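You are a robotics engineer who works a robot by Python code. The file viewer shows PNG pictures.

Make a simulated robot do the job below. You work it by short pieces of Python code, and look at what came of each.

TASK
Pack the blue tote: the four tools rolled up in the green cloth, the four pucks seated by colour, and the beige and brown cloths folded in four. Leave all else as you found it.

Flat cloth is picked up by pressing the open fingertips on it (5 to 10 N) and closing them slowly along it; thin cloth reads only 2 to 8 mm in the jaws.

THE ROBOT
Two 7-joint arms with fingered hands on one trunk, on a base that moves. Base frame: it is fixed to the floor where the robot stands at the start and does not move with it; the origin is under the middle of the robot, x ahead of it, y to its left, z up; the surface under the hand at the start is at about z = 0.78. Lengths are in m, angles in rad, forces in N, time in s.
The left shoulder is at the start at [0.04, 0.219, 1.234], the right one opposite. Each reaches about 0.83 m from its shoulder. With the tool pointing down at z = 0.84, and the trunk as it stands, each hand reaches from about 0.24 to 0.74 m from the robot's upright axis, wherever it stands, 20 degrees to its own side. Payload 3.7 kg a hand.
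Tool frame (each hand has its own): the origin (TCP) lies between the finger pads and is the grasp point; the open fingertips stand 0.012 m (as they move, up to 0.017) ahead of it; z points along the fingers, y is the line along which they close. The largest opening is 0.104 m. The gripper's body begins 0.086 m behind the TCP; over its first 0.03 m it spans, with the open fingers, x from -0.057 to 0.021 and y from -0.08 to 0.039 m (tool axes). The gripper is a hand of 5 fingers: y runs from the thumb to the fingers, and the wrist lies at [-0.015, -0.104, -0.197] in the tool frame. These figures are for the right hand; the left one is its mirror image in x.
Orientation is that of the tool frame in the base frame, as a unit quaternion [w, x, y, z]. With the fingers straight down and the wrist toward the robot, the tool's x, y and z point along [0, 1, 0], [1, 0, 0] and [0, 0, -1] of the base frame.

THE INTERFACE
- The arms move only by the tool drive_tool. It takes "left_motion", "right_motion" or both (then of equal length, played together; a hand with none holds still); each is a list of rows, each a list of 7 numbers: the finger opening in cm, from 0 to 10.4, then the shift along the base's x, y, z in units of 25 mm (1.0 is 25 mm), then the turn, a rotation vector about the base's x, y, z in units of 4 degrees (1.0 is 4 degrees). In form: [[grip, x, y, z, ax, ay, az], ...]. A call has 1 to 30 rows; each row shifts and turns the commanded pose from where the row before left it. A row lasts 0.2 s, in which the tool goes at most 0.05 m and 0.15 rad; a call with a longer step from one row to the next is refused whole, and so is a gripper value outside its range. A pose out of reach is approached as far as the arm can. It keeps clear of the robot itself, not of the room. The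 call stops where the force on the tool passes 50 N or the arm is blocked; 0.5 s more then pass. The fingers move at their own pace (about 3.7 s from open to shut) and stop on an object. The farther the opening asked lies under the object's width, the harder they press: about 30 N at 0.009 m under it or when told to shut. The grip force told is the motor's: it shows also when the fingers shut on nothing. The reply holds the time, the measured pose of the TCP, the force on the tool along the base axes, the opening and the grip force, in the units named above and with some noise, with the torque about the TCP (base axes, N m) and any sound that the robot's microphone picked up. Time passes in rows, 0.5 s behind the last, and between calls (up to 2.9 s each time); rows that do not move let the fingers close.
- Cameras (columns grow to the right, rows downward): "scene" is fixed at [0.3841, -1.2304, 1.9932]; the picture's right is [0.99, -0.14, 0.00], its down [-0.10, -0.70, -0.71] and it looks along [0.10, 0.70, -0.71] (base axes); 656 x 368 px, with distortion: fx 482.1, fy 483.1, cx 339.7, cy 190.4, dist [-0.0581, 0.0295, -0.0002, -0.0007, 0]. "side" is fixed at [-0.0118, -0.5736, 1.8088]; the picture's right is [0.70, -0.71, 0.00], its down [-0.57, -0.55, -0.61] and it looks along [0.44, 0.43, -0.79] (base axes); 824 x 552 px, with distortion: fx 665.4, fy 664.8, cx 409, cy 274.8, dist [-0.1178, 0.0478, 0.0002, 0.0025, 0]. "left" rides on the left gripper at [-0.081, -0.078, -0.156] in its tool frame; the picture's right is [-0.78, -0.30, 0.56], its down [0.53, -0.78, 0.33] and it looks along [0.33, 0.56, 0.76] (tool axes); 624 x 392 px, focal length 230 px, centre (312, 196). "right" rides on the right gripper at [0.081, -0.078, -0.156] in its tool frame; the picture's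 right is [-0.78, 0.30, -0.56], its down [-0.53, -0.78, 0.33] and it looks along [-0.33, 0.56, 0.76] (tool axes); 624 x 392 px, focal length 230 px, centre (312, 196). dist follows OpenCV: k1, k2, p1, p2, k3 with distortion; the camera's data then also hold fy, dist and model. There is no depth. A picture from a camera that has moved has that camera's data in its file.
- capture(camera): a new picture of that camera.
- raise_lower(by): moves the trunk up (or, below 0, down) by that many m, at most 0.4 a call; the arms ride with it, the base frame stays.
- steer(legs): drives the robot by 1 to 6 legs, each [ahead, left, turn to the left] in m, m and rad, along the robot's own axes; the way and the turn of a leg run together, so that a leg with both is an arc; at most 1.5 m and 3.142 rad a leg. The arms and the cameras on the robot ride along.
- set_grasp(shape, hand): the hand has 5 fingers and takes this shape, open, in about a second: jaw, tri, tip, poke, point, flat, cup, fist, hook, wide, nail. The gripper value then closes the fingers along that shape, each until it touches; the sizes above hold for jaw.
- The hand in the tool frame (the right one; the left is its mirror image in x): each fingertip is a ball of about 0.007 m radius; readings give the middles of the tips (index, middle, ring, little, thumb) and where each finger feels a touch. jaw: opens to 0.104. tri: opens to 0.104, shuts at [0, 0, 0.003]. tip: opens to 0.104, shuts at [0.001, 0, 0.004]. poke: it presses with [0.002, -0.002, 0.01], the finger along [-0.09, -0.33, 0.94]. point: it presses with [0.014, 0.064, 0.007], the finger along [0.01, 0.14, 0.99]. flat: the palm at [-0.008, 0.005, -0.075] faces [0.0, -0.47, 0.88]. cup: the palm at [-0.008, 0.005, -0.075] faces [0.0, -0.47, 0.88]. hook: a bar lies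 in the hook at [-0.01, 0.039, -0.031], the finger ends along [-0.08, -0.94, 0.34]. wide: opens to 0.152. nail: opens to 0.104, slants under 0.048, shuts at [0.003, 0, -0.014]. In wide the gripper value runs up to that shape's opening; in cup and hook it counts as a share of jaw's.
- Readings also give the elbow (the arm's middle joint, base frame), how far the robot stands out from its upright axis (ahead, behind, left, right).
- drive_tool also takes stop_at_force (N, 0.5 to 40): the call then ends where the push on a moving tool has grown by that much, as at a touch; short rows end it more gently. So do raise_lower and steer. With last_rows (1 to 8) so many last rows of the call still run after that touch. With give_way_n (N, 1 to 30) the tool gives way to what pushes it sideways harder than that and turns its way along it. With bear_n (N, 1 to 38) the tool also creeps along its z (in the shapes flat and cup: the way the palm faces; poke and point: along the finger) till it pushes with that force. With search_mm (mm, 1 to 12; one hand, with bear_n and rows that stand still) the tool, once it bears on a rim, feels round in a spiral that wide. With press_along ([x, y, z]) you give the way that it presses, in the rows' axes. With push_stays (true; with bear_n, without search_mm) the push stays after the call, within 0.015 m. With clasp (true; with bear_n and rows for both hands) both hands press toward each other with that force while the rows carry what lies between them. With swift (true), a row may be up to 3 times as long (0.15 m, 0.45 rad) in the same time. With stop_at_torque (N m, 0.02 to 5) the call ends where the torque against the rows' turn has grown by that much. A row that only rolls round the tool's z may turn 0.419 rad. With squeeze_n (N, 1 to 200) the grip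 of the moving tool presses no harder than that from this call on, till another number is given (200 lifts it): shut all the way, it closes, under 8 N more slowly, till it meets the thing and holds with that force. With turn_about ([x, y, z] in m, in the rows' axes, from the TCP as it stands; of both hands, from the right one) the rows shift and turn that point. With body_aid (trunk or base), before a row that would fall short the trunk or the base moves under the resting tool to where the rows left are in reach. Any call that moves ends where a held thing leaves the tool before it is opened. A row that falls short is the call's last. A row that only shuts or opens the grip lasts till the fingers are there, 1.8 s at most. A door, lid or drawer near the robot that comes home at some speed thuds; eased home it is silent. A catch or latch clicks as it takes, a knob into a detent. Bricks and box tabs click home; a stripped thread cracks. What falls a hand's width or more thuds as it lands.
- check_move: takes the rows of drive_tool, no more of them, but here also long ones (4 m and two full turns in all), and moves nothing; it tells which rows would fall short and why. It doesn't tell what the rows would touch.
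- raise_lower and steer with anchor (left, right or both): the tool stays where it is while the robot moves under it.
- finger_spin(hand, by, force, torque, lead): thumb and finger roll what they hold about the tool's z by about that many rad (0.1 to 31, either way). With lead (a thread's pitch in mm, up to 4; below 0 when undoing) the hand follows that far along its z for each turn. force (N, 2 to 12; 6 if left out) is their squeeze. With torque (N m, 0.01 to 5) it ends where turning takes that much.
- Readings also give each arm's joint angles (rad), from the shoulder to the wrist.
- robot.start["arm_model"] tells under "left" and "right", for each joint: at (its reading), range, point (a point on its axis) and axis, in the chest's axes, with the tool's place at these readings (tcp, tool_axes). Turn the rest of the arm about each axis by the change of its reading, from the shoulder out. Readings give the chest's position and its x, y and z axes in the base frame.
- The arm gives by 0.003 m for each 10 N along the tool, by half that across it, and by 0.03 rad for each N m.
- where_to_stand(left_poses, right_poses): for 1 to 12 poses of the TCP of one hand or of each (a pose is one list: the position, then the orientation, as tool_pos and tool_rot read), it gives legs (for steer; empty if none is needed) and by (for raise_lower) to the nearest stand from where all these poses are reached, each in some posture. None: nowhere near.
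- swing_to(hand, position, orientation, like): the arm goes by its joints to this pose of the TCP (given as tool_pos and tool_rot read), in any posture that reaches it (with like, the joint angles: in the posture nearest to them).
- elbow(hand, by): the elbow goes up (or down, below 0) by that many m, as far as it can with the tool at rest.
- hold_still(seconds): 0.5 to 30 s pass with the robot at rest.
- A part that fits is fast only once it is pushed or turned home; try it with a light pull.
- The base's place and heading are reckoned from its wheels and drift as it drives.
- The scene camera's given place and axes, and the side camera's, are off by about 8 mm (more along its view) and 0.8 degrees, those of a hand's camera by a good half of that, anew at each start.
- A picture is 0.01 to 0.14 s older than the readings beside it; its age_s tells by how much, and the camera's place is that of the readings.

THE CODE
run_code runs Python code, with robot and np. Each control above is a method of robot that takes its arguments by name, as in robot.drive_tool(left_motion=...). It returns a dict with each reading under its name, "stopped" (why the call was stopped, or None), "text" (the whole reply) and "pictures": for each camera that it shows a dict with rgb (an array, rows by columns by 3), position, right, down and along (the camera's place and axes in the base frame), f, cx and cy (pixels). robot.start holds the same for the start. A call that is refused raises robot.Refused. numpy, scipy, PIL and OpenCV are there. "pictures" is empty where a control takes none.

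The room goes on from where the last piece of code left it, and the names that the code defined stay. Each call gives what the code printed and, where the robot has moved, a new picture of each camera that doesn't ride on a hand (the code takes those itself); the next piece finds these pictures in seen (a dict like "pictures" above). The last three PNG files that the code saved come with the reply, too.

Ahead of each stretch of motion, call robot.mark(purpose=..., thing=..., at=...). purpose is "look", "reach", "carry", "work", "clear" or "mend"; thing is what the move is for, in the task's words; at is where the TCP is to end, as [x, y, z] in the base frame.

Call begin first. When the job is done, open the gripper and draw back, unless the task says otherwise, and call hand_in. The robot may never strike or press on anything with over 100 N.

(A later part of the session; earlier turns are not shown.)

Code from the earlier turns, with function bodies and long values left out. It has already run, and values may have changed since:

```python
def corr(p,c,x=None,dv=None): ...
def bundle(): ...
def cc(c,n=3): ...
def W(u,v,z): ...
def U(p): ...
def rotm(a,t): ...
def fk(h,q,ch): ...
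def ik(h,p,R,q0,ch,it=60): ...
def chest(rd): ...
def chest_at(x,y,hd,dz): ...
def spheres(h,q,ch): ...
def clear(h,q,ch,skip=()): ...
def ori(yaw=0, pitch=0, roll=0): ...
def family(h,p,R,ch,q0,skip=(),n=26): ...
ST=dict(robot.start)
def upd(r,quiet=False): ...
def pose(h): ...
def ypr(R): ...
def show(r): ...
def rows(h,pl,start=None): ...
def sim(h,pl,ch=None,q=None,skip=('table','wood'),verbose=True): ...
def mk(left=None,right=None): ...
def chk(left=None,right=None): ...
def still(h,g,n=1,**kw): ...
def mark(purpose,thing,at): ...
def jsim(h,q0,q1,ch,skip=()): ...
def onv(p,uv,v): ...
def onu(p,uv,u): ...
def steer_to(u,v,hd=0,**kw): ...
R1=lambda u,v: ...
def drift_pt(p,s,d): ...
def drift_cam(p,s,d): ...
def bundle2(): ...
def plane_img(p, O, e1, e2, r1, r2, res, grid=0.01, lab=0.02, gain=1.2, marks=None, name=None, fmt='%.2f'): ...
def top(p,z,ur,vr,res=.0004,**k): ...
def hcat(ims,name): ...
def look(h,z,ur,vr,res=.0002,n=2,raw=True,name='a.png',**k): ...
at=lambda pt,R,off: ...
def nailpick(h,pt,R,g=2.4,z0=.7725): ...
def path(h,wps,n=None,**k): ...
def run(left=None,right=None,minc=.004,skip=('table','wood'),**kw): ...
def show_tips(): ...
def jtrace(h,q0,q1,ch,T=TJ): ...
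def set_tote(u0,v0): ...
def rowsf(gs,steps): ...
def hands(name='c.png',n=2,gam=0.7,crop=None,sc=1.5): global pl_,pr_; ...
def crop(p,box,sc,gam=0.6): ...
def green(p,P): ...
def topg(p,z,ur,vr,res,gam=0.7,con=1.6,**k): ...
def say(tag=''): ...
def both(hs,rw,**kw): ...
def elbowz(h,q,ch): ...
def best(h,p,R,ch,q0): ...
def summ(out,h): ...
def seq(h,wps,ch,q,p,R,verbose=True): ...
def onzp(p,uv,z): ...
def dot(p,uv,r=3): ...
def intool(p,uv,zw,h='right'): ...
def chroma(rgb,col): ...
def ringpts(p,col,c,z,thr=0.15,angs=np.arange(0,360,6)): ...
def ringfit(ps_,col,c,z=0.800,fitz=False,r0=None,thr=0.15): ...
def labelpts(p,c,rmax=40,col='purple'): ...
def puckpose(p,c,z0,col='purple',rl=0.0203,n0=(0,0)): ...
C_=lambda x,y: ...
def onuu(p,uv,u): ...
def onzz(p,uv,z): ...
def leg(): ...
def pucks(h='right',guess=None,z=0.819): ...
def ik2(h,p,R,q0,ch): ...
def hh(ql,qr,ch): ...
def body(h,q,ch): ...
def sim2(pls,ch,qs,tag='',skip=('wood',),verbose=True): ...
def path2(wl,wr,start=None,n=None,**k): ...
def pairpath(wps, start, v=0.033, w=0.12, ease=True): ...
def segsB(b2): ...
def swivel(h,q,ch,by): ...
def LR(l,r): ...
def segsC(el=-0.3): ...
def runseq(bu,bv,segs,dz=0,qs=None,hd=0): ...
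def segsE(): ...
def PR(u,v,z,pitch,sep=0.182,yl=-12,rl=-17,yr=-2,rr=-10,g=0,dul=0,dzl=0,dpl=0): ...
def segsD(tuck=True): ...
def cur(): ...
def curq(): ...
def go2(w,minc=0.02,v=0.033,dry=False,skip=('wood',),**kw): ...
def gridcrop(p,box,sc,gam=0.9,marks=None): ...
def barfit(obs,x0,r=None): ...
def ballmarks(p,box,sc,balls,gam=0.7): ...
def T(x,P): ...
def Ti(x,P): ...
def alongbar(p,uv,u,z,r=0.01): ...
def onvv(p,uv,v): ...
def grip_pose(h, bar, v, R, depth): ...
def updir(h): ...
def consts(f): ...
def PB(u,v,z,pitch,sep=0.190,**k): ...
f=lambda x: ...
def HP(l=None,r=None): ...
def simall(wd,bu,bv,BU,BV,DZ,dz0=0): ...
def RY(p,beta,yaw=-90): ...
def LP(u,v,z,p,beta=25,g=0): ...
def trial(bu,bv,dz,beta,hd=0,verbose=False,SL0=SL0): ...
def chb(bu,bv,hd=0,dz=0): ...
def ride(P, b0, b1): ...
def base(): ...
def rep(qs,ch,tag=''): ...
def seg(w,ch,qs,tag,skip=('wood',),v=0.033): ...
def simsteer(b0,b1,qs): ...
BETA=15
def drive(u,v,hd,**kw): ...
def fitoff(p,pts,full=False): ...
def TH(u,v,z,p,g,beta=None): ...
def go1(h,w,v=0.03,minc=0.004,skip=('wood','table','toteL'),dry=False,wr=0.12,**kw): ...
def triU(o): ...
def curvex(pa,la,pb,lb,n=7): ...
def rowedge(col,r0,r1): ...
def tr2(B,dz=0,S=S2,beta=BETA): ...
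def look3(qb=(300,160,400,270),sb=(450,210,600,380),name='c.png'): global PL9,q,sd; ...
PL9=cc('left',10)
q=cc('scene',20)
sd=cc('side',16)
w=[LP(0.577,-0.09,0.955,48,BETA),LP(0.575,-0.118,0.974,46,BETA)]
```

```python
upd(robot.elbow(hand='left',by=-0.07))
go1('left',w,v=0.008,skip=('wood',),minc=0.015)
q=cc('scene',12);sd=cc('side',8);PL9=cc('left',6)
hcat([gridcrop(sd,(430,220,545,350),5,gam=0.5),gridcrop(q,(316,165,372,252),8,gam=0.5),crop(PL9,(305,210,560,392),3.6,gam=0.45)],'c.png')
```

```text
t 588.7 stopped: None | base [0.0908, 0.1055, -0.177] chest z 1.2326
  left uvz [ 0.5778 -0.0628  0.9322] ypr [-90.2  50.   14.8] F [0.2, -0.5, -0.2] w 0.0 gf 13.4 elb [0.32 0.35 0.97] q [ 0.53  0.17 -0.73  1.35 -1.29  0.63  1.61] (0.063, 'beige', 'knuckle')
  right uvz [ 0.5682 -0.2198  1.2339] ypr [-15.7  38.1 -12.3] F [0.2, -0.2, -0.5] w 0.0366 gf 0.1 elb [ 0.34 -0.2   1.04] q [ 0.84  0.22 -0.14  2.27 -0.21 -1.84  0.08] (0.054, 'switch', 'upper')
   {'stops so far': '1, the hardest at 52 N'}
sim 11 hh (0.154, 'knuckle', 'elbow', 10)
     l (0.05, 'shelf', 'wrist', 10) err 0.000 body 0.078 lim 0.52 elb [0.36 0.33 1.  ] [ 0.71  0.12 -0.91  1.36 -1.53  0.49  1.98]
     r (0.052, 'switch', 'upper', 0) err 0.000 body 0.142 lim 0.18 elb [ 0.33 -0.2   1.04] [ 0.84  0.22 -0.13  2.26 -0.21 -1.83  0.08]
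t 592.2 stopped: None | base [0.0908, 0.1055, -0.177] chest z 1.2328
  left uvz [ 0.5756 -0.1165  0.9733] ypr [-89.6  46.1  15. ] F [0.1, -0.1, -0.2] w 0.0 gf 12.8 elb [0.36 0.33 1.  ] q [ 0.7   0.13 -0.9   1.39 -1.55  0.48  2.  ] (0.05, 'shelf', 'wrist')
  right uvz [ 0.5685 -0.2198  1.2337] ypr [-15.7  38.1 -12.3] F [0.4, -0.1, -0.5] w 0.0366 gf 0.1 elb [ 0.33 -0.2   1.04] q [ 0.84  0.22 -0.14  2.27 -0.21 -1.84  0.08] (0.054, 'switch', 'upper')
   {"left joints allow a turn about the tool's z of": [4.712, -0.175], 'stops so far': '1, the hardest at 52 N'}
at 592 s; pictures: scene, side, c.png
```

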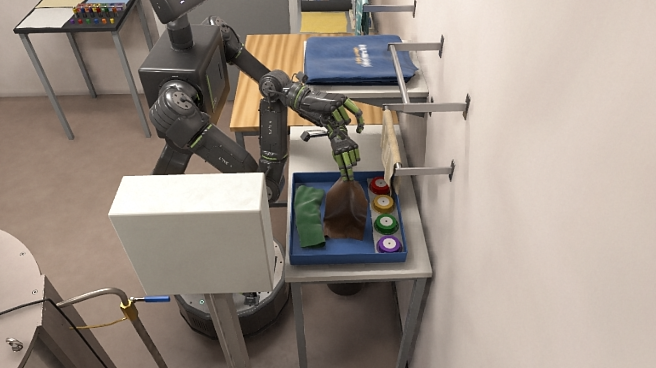

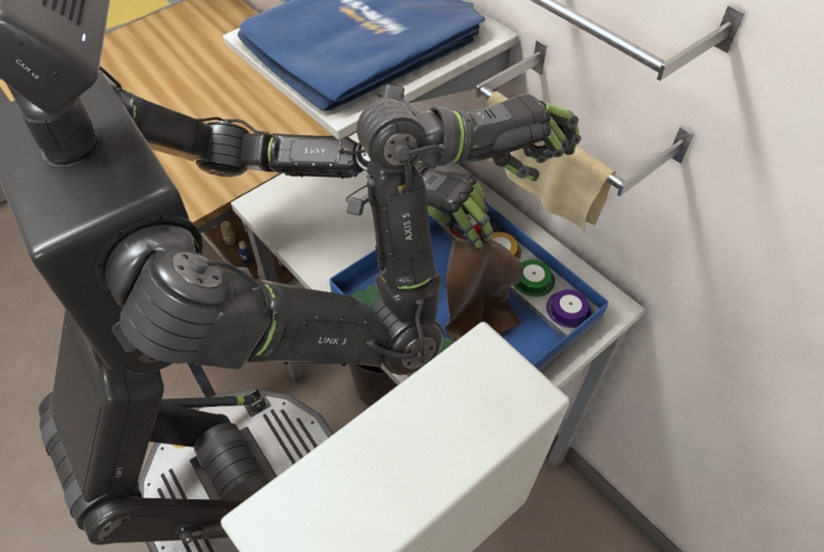

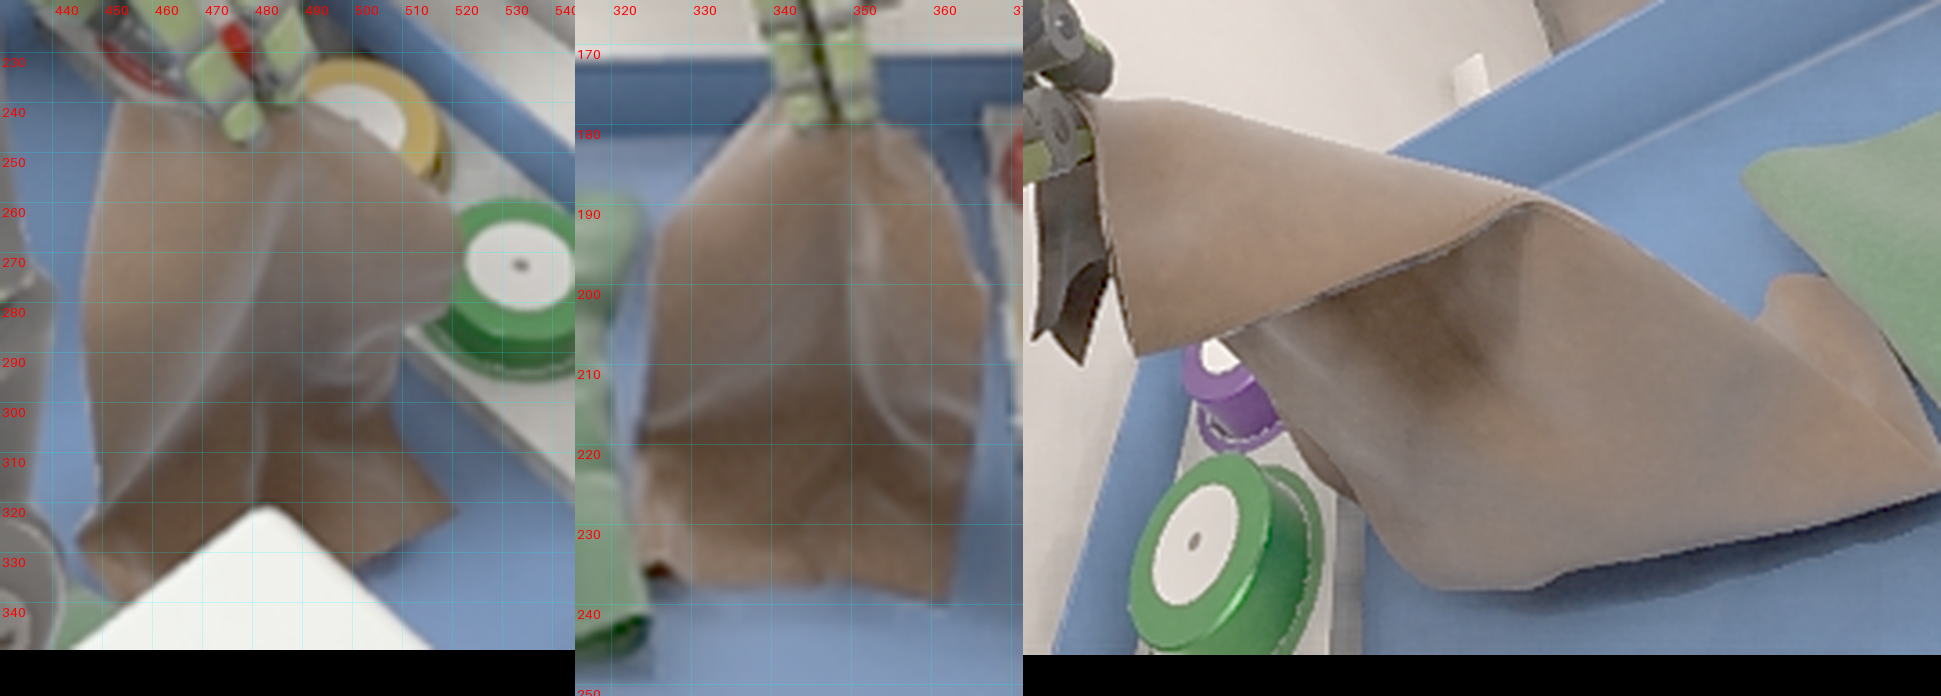

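```python
q=cc('scene',20);sd=cc('side',16);PL9=cc('left',10)
for uv in [(418,373),(448,373),(457,369),(500,360),(560,346),(580,340),(400,352)]:
    print(uv,[onzp(PL9,uv,z).round(3) for z in (0.785,0.80,0.82)])
hcat([gridcrop(PL9,(350,280,624,392),7.2,gam=0.7)],'c.png')
hcat([crop(sd,(435,235,535,345),9.5,gam=0.6),crop(q,(318,172,372,245),14,gam=0.6)],'d.png')
```

```text
(418, 373) [array([ 0.629, -0.136,  0.785]), array([ 0.617, -0.125,  0.8  ]), array([ 0.602, -0.11 ,  0.82 ])]
(448, 373) [array([ 0.596, -0.13 ,  0.785]), array([ 0.586, -0.119,  0.8  ]), array([ 0.574, -0.105,  0.82 ])]
(457, 369) [array([ 0.586, -0.132,  0.785]), array([ 0.577, -0.121,  0.8  ]), array([ 0.566, -0.106,  0.82 ])]
(500, 360) [array([ 0.547, -0.131,  0.785]), array([ 0.541, -0.12 ,  0.8  ]), array([ 0.533, -0.106,  0.82 ])]
(560, 346) [array([ 0.504, -0.132,  0.785]), array([ 0.501, -0.121,  0.8  ]), array([ 0.497, -0.107,  0.82 ])]
(580, 340) [array([ 0.491, -0.133,  0.785]), array([ 0.489, -0.122,  0.8  ]), array([ 0.486, -0.107,  0.82 ])]
(400, 352) [array([ 0.652, -0.164,  0.785]), array([ 0.639, -0.151,  0.8  ]), array([ 0.622, -0.133,  0.82 ])]
at 592 s; pictures: c.png, d.png
```

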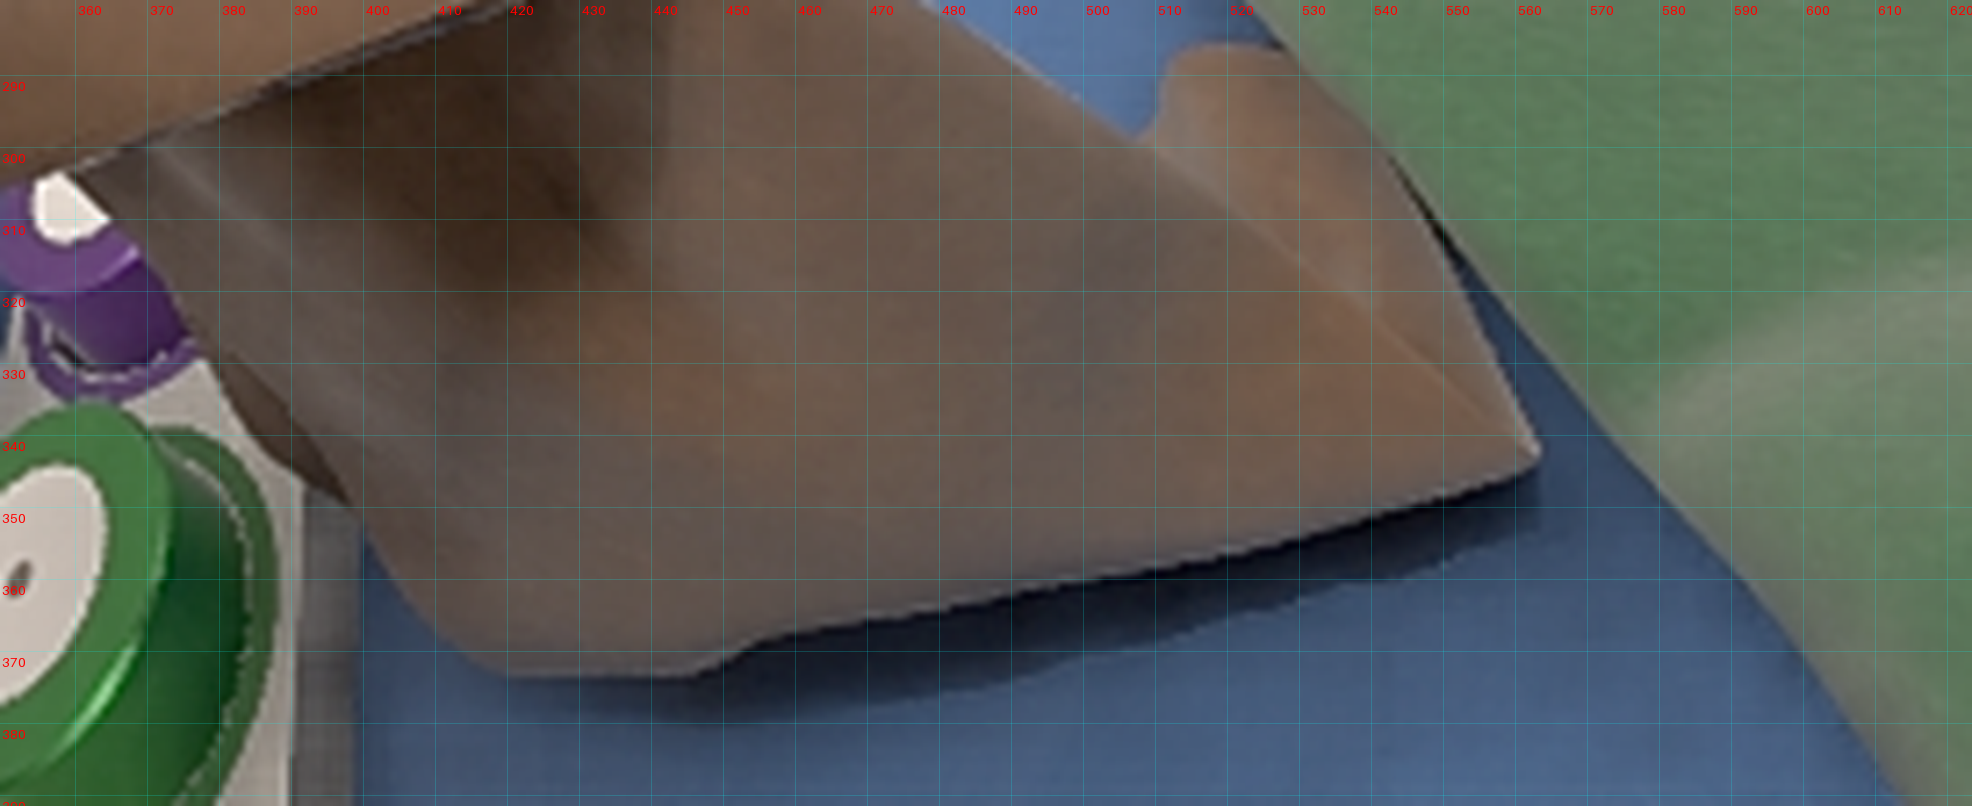

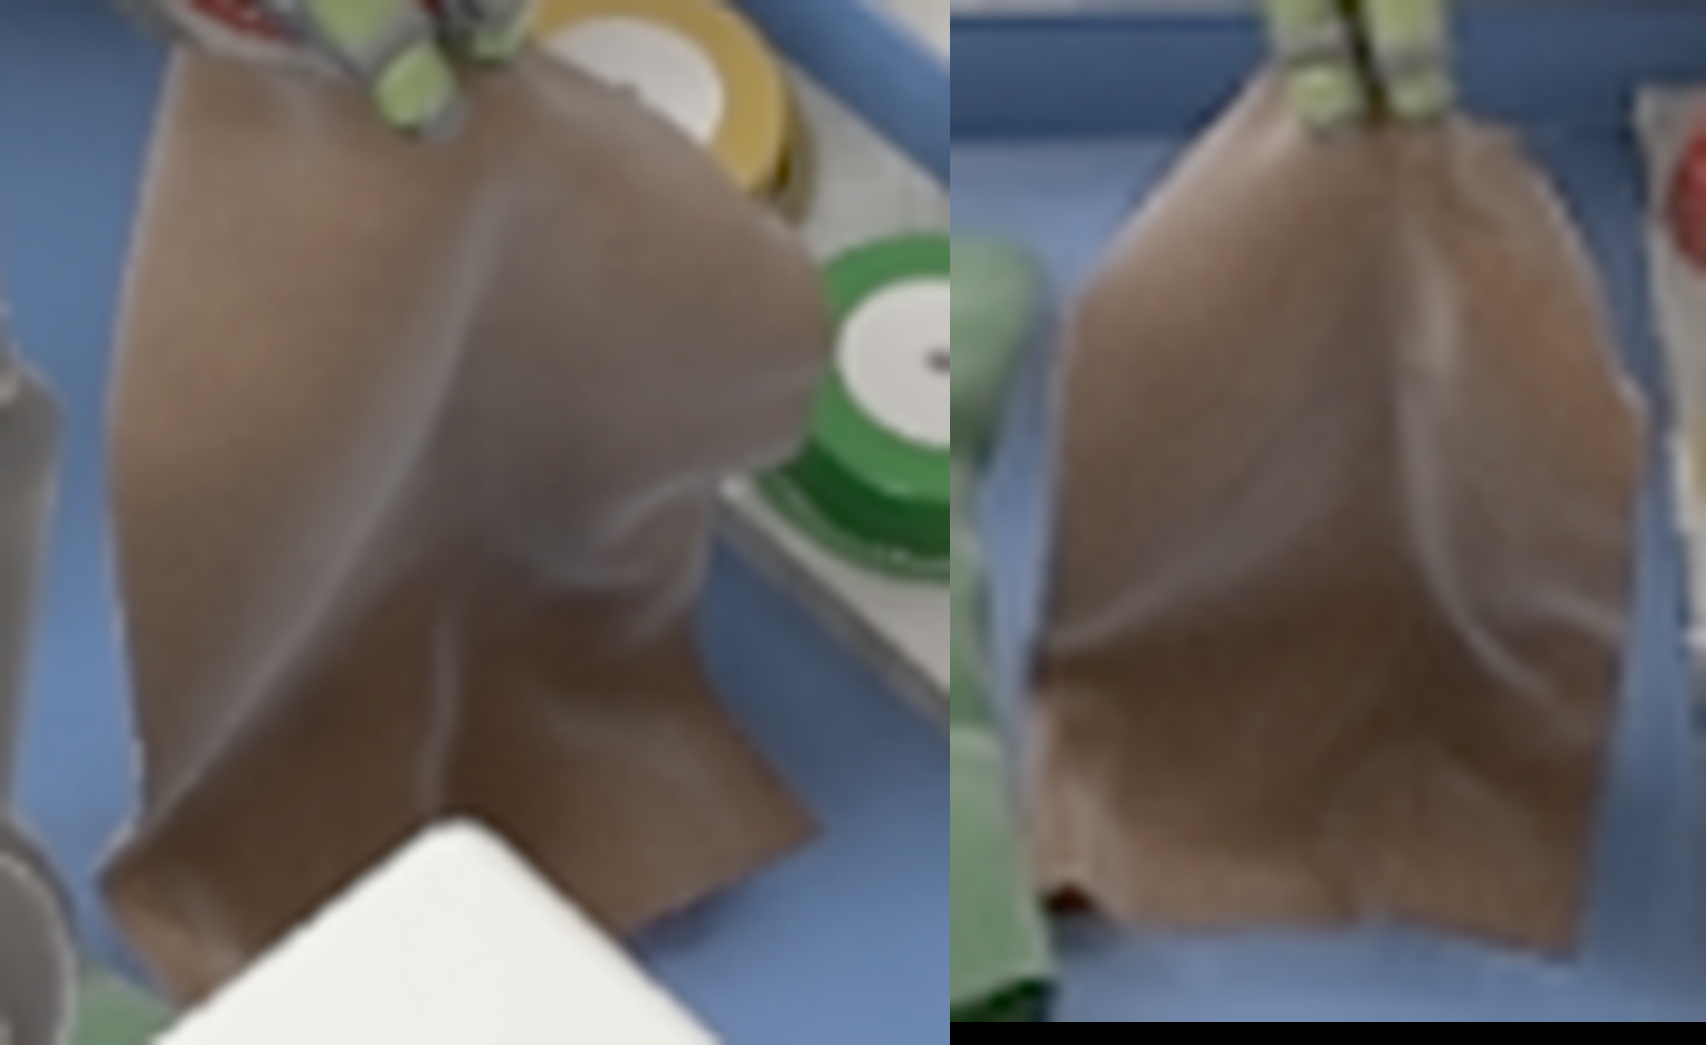

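```python
w=[LP(0.573,-0.132,0.988,45,BETA),LP(0.572,-0.143,0.997,44,BETA)]
go1('left',w,v=0.005,skip=('wood',),minc=0.015)
q=cc('scene',12);sd=cc('side',8);PL9=cc('left',6)
hcat([gridcrop(sd,(430,220,545,350),5,gam=0.5),gridcrop(q,(316,165,372,252),8,gam=0.5),crop(PL9,(335,250,600,392),3.4,gam=0.55)],'c.png')
```

```text
sim 9 hh (0.132, 'knuckle', 'elbow', 7)
     l (0.022, 'shelf', 'wrist', 8) err 0.000 body 0.094 lim 0.48 elb [0.38 0.31 1.02] [ 0.79  0.08 -0.97  1.37 -1.69  0.47  2.2 ]
     r (0.052, 'switch', 'upper', 0) err 0.000 body 0.142 lim 0.18 elb [ 0.33 -0.2   1.04] [ 0.84  0.22 -0.13  2.26 -0.21 -1.83  0.08]
t 594.2 stopped: None | base [0.0908, 0.1055, -0.177] chest z 1.2328
  left uvz [ 0.5721 -0.1435  0.9969] ypr [-90.1  44.   15. ] F [0.5, 0.3, -0.1] w 0.0 gf 12.9 elb [0.38 0.31 1.02] q [ 0.79  0.09 -0.97  1.38 -1.7   0.47  2.22] (0.02, 'shelf', 'wrist')
  right uvz [ 0.5684 -0.22    1.2336] ypr [-15.7  38.1 -12.3] F [0.3, -0.2, -0.2] w 0.0366 gf 0.0 elb [ 0.33 -0.2   1.04] q [ 0.84  0.22 -0.14  2.27 -0.22 -1.84  0.08] (0.054, 'switch', 'upper')
   {"left joints allow a turn about the tool's z of": [4.887, -0.524], 'stops so far': '1, the hardest at 52 N'}
at 594 s; pictures: scene, side, c.png
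```

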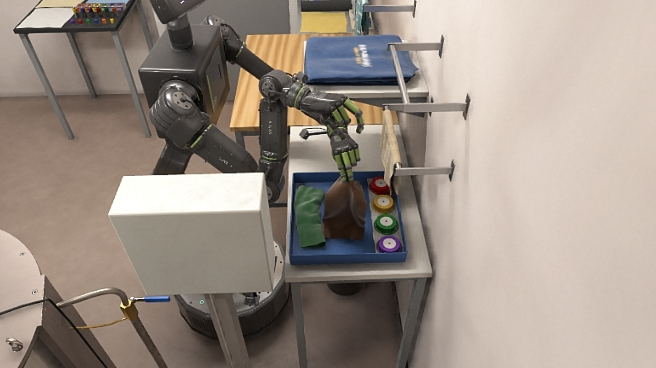

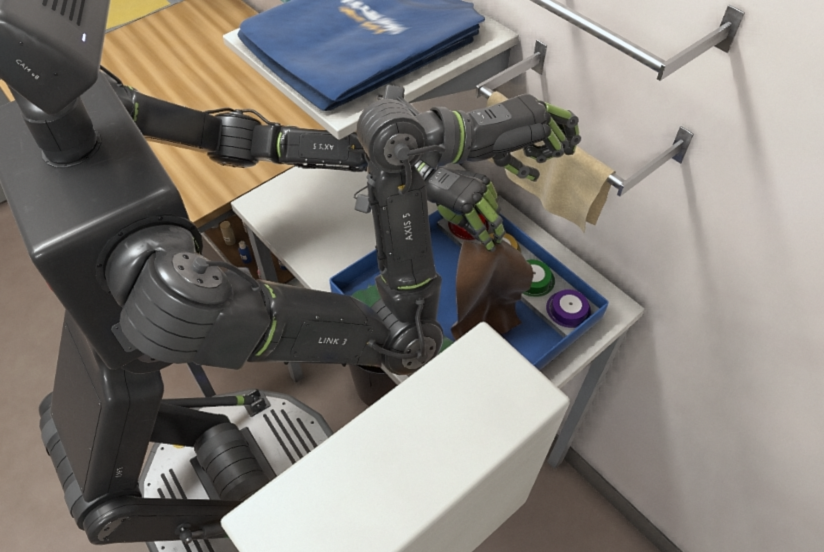

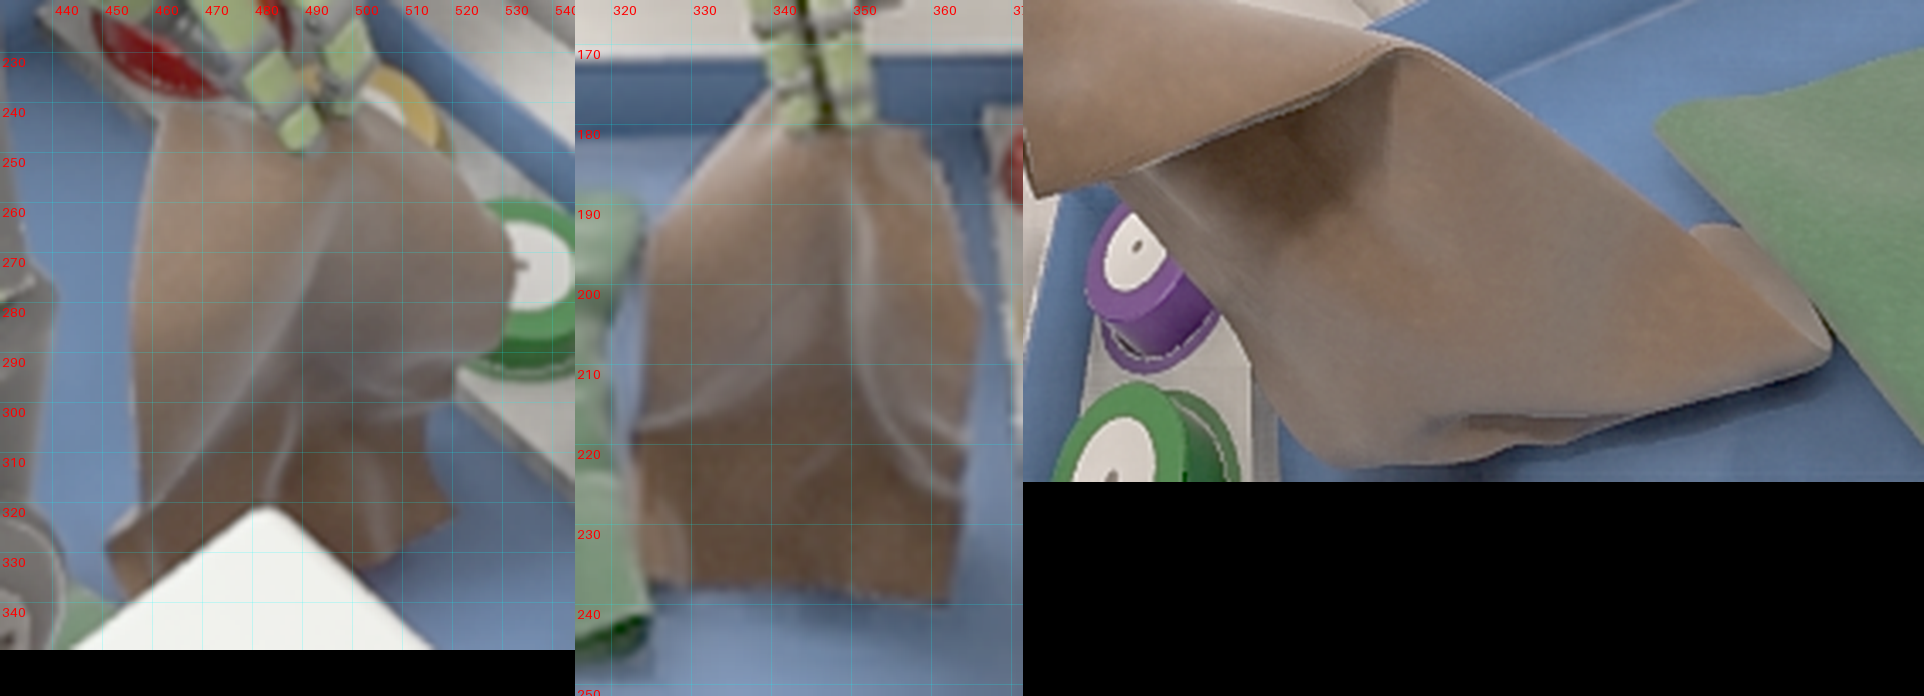

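```python
hcat([gridcrop(cc('left',8),(400,330,590,392),10,gam=0.6)],'c.png')
for p in (40,44,48):
    w=[LP(0.578,-0.17,1.018,p+2,BETA),LP(0.582,-0.195,1.033,p+2,BETA),LP(0.584,-0.222,1.033,p,BETA)]
    go1('left',w,v=0.008,skip=('wood',),dry=True)
```

```text
sim 15 hh (0.066, 'cam', 'elbow', 14)
     l (0.002, 'shelf', 'fore', 9) err 0.000 body 0.103 lim 0.25 elb [0.4  0.23 1.07] [ 0.98 -0.16 -1.01  1.09 -1.81  0.49  2.34]
     r (0.052, 'switch', 'upper', 0) err 0.000 body 0.142 lim 0.18 elb [ 0.33 -0.2   1.04] [ 0.84  0.22 -0.13  2.26 -0.21 -1.83  0.08]
sim 15 hh (0.072, 'cam', 'elbow', 14)
     l (0.012, 'shelf', 'wrist', 6) err 0.000 body 0.101 lim 0.25 elb [0.39 0.23 1.06] [ 0.94 -0.15 -0.98  1.09 -1.71  0.45  2.21]
     r (0.052, 'switch', 'upper', 0) err 0.000 body 0.142 lim 0.18 elb [ 0.33 -0.2   1.04] [ 0.84  0.22 -0.13  2.26 -0.21 -1.83  0.08]
sim 15 hh (0.078, 'cam', 'elbow', 13)
     l (0.02, 'shelf', 'wrist', 7) err 0.000 body 0.088 lim 0.24 elb [0.38 0.23 1.05] [ 0.89 -0.16 -0.93  1.08 -1.58  0.43  2.04]
     r (0.052, 'switch', 'upper', 0) err 0.000 body 0.142 lim 0.18 elb [ 0.33 -0.2   1.04] [ 0.84  0.22 -0.13  2.26 -0.21 -1.83  0.08]
at 594 s; pictures: c.png
```

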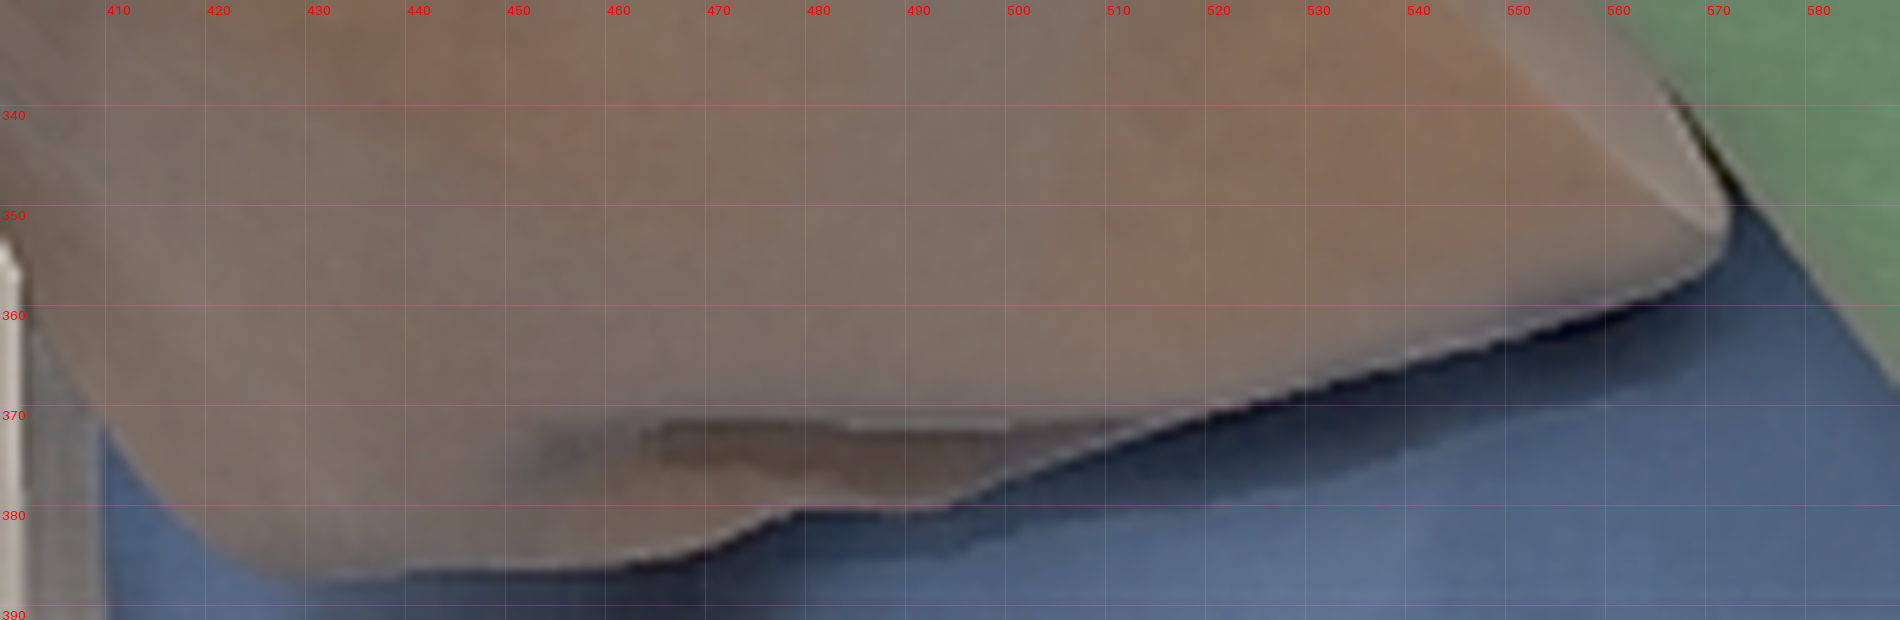

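```python
w=[LP(0.578,-0.168,1.012,49,BETA),LP(0.582,-0.192,1.029,51,BETA),LP(0.584,-0.222,1.030,49,BETA)]
go1('left',w,v=0.006,skip=('wood',),minc=0.015)
q=cc('scene',12);sd=cc('side',8);PL9=cc('left',4)
hcat([gridcrop(sd,(465,235,590,375),5,gam=0.5),gridcrop(q,(316,175,376,262),8,gam=0.5),crop(PL9,(305,210,560,392),3,gam=0.55)],'c.png')
```

```text
sim 19 hh (0.08, 'cam', 'elbow', 18)
     l (0.022, 'shelf', 'wrist', 0) err 0.000 body 0.087 lim 0.24 elb [0.38 0.23 1.04] [ 0.88 -0.16 -0.93  1.07 -1.52  0.42  1.97]
     r (0.052, 'switch', 'upper', 0) err 0.000 body 0.142 lim 0.18 elb [ 0.33 -0.2   1.04] [ 0.84  0.22 -0.13  2.26 -0.21 -1.83  0.08]
t 598.7 stopped: None | base [0.0908, 0.1055, -0.177] chest z 1.2336
  left uvz [ 0.5842 -0.2219  1.0292] ypr [-90.1  48.6  15. ] F [0.1, -0.2, -0.2] w 0.0 gf 13.0 elb [0.41 0.25 1.07] q [ 1.01 -0.08 -1.19  1.09 -1.19  0.26  1.9 ] (0.012, 'shelf', 'elbow')
  right uvz [ 0.5685 -0.22    1.2334] ypr [-15.7  38.1 -12.3] F [0.3, -0.2, -0.4] w 0.0366 gf 0.0 elb [ 0.33 -0.2   1.04] q [ 0.84  0.22 -0.14  2.27 -0.22 -1.84  0.08] (0.053, 'switch', 'upper')
   {"left joints allow a turn about the tool's z of": [1.047, -2.269], 'stops so far': '1, the hardest at 52 N'}
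at 599 s; pictures: scene, side, c.png
```

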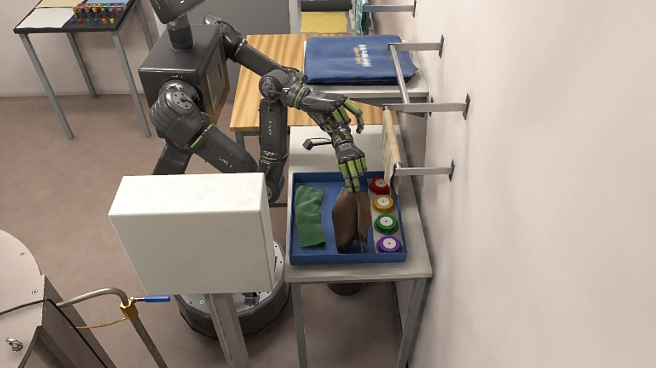

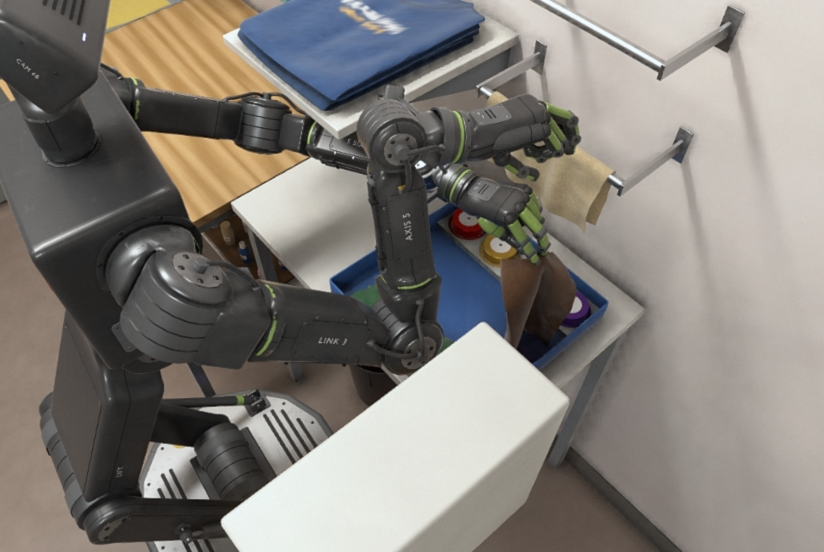

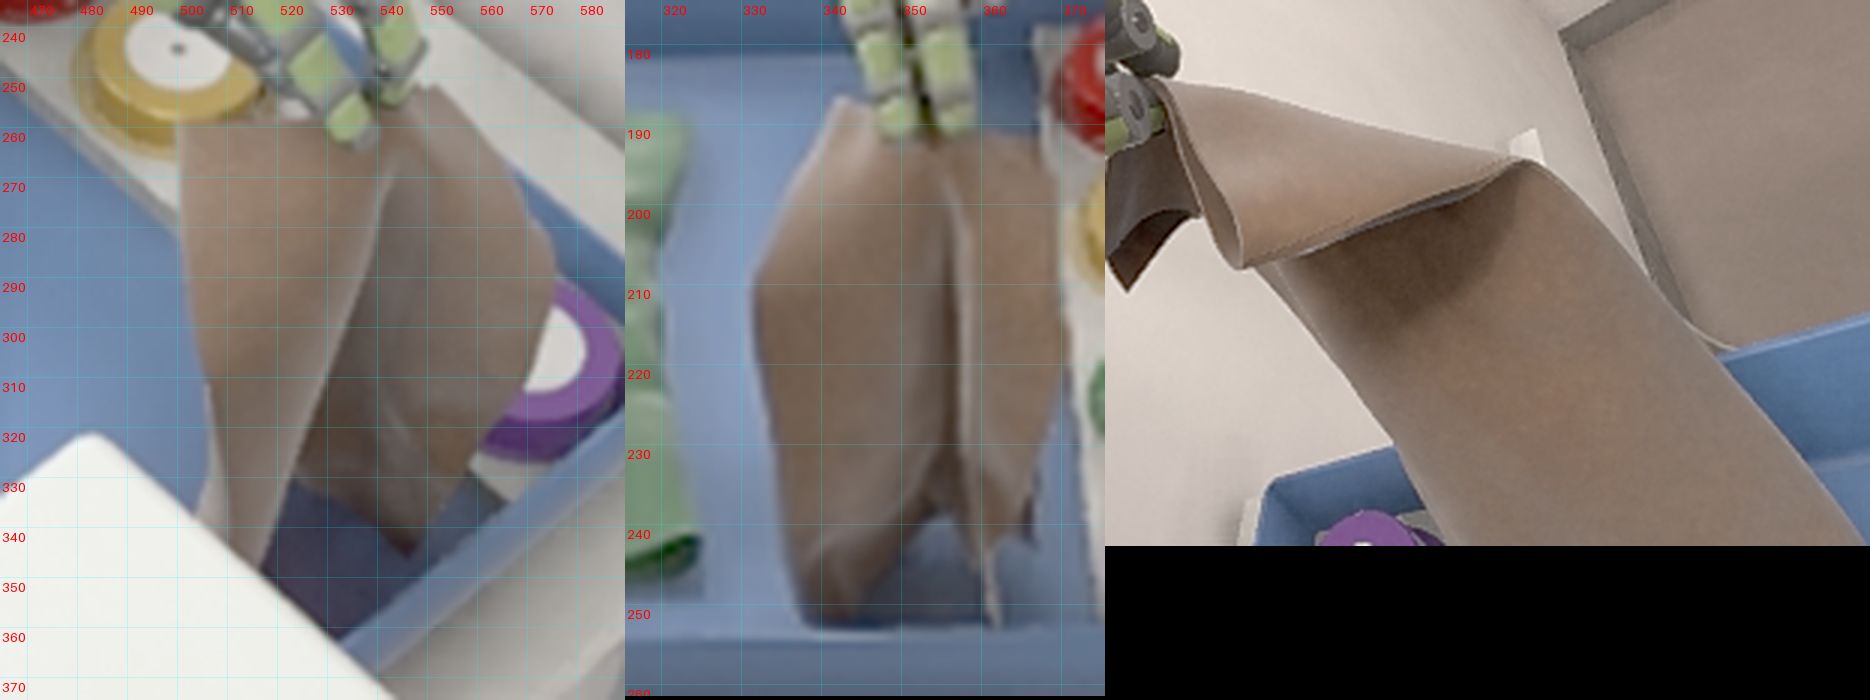

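```python
upd(robot.elbow(hand='left',by=-0.035),quiet=True)
print(U(ST['left_elbow']).round(3))
w=[LP(0.584,-0.21,1.016,51,BETA),LP(0.584,-0.185,1.006,52,BETA),LP(0.584,-0.14,0.988,53,BETA),LP(0.584,-0.08,0.952,53,BETA),LP(0.584,-0.03,0.903,52,BETA),LP(0.584,0.003,0.862,50,BETA)]
mark('work','brown cloth',w[-1][0])
go1('left',w,v=0.0105,skip=('wood',),minc=0.015)
q=cc('scene',12);sd=cc('side',8);PL9=cc('left',4)
hcat([gridcrop(sd,(420,240,545,360),5.5,gam=0.5),gridcrop(q,(316,170,376,256),8.5,gam=0.5),crop(PL9,(295,150,470,320),4)],'c.png')
```

```text
[0.38  0.234 1.042]
sim 35 hh (0.08, 'cam', 'elbow', 0)
     l (0.032, 'shelf', 'fore', 0) err 0.000 body 0.070 lim 0.24 elb [0.3  0.36 0.96] [ 0.44  0.2  -0.58  1.18 -1.13  0.83  1.29]
     r (0.052, 'switch', 'upper', 0) err 0.000 body 0.142 lim 0.18 elb [ 0.34 -0.2   1.04] [ 0.84  0.22 -0.13  2.26 -0.21 -1.83  0.08]
Traceback (most recent call last):
  File "code278", line 5, in <module>
    go1('left',w,v=0.0105,skip=('wood',),minc=0.015)
    ~~~^^^^^^^^^^^^^^^^^^^^^^^^^^^^^^^^^^^^^^^^^^^^^
  File "code246", line 12, in go1
    return run(**{h:pls[h]},minc=minc,skip=skip,**kw)
  File "code46", line 10, in run
    return _run(left,right,**kw)
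  File "code10", line 63, in run
    m=mk(left,right); r=robot.drive_tool(**m,**kw)
                        ~~~~~~~~~~~~~~~~^^^^^^^^^^
Refused: the rows must be a list of 1 to 30 entries
at 601 s; pictures: scene, side
```

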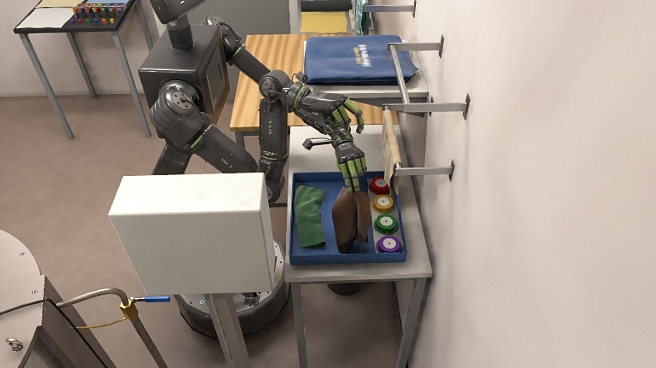

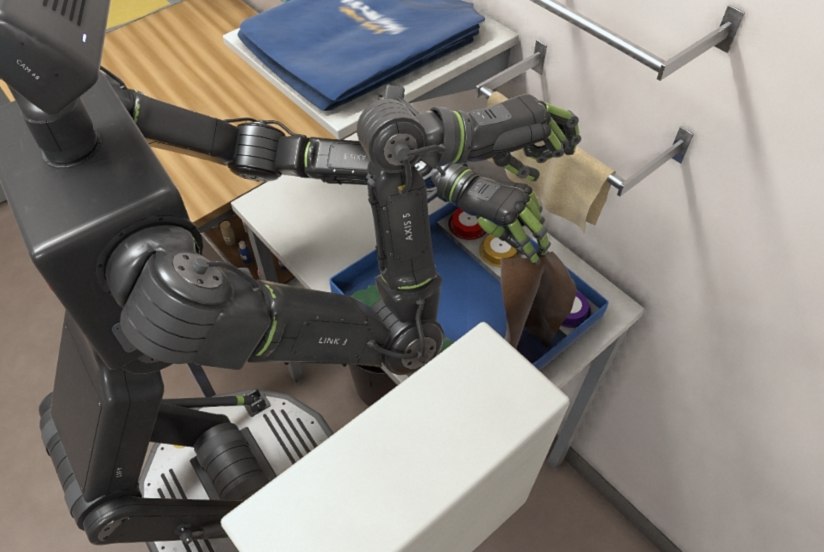

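```python
go1('left',w,v=0.0128,skip=('wood',),minc=0.015)
q=cc('scene',12);sd=cc('side',8);PL9=cc('left',4)
hcat([gridcrop(sd,(420,240,545,360),5.5,gam=0.5),gridcrop(q,(316,170,376,256),8.5,gam=0.5),crop(PL9,(295,150,470,320),4)],'c.png')
```

```text
sim 28 hh (0.08, 'cam', 'elbow', 0)
     l (0.032, 'shelf', 'fore', 0) err 0.000 body 0.069 lim 0.24 elb [0.29 0.36 0.96] [ 0.43  0.2  -0.58  1.18 -1.13  0.83  1.29]
     r (0.052, 'switch', 'upper', 0) err 0.000 body 0.142 lim 0.18 elb [ 0.34 -0.2   1.04] [ 0.84  0.22 -0.13  2.26 -0.21 -1.83  0.08]
t 606.6 stopped: None | base [0.0908, 0.1055, -0.177] chest z 1.2322
  left uvz [0.5849 0.004  0.8624] ypr [-89.9  50.6  15.1] F [0.1, -0.6, 0.1] w 0.0 gf 12.8 elb [0.3  0.38 0.96] q [ 0.48  0.26 -0.71  1.18 -0.95  0.75  1.22] (0.045, 'toteL', 'hand')
  right uvz [ 0.5685 -0.2191  1.2342] ypr [-15.7  38.1 -12.3] F [0.4, 0.0, -0.3] w 0.0366 gf 0.1 elb [ 0.34 -0.2   1.04] q [ 0.85  0.22 -0.14  2.27 -0.21 -1.84  0.08] (0.054, 'switch', 'upper')
   {"left joints allow a turn about the tool's z of": [4.014, -4.189], 'stops so far': '1, the hardest at 52 N'}
at 607 s; pictures: scene, side, c.png
```

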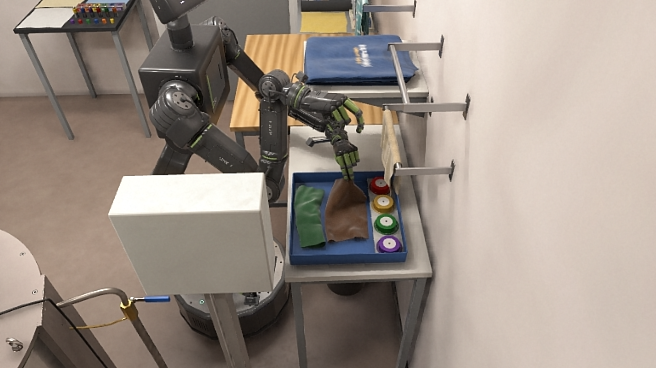

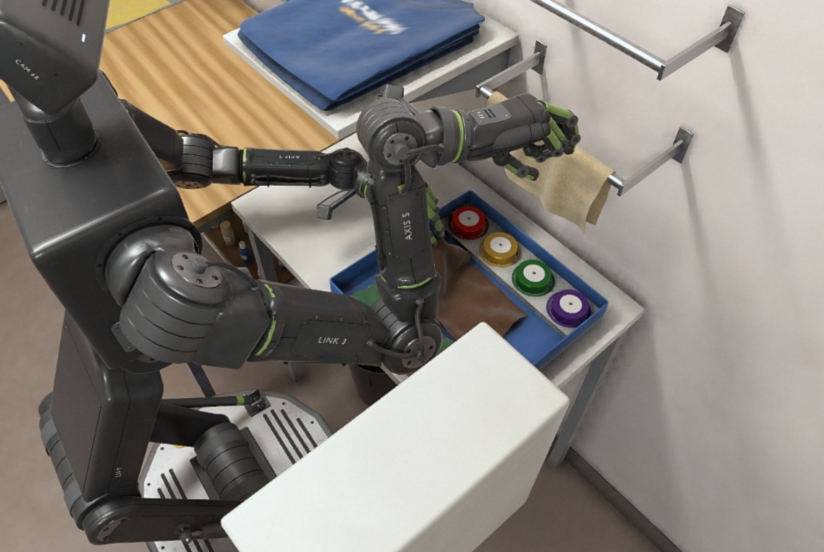

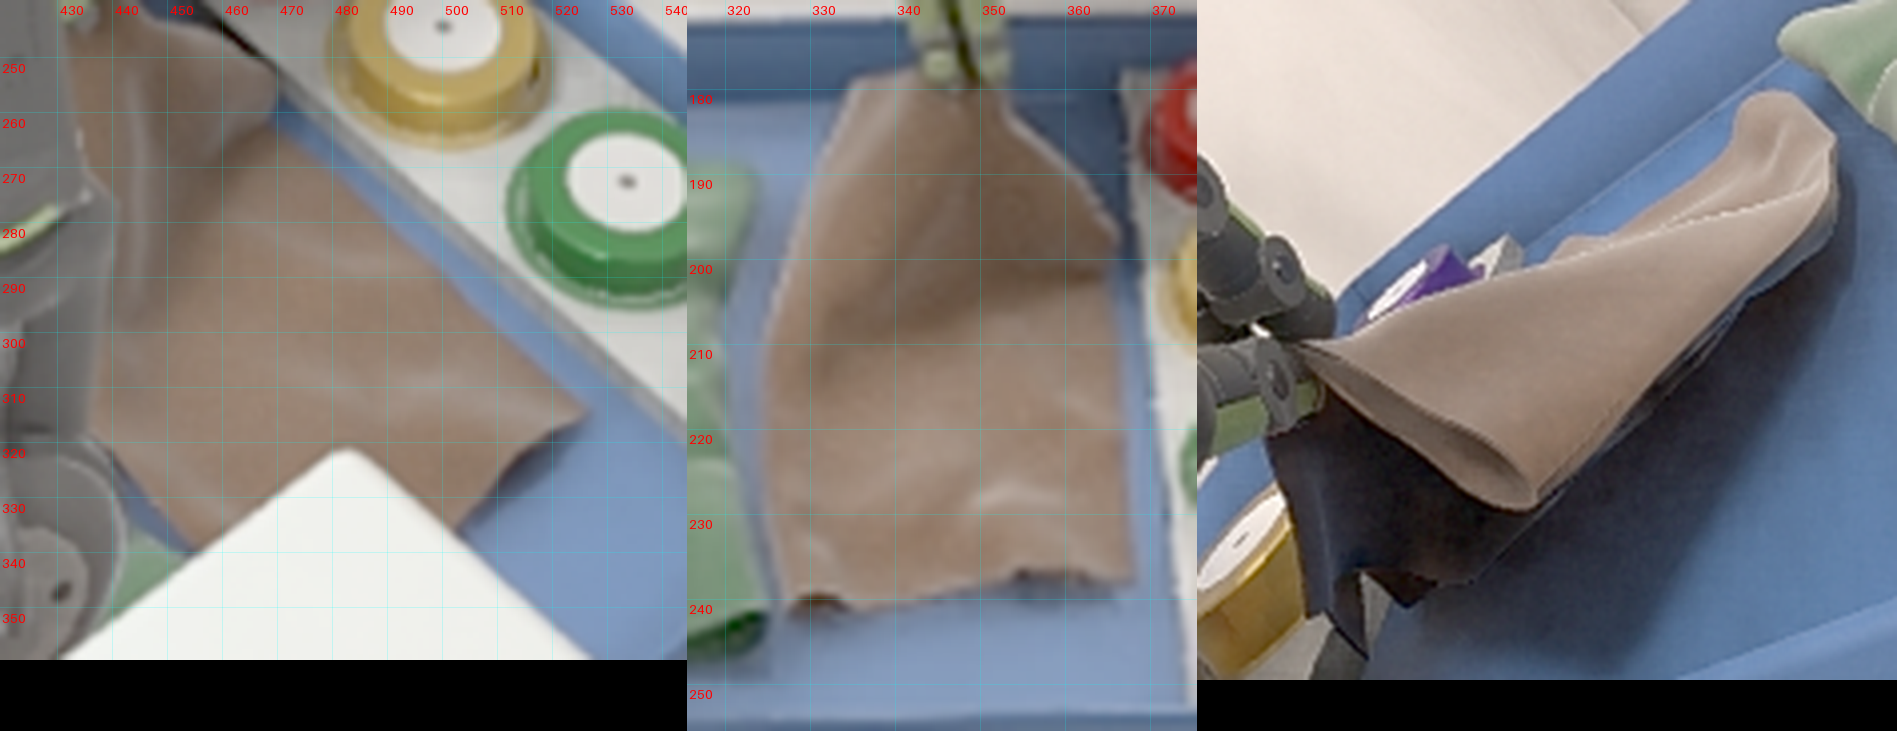

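```python
q=cc('scene',25);sd=cc('side',20)
a=top(sd,0.790,(0.47,0.68),(-0.26,0.06),0.00035,gain=2.0); b=top(q,0.790,(0.47,0.68),(-0.26,0.06),0.00035,gain=2.0)
hcat([a,b],'e.png')
hcat([crop(sd,(475,280,540,345),14,gam=0.9),crop(q,(335,212,375,246),24,gam=0.9)],'d.png')
```

```text
at 607 s; pictures: e.png, d.png
```

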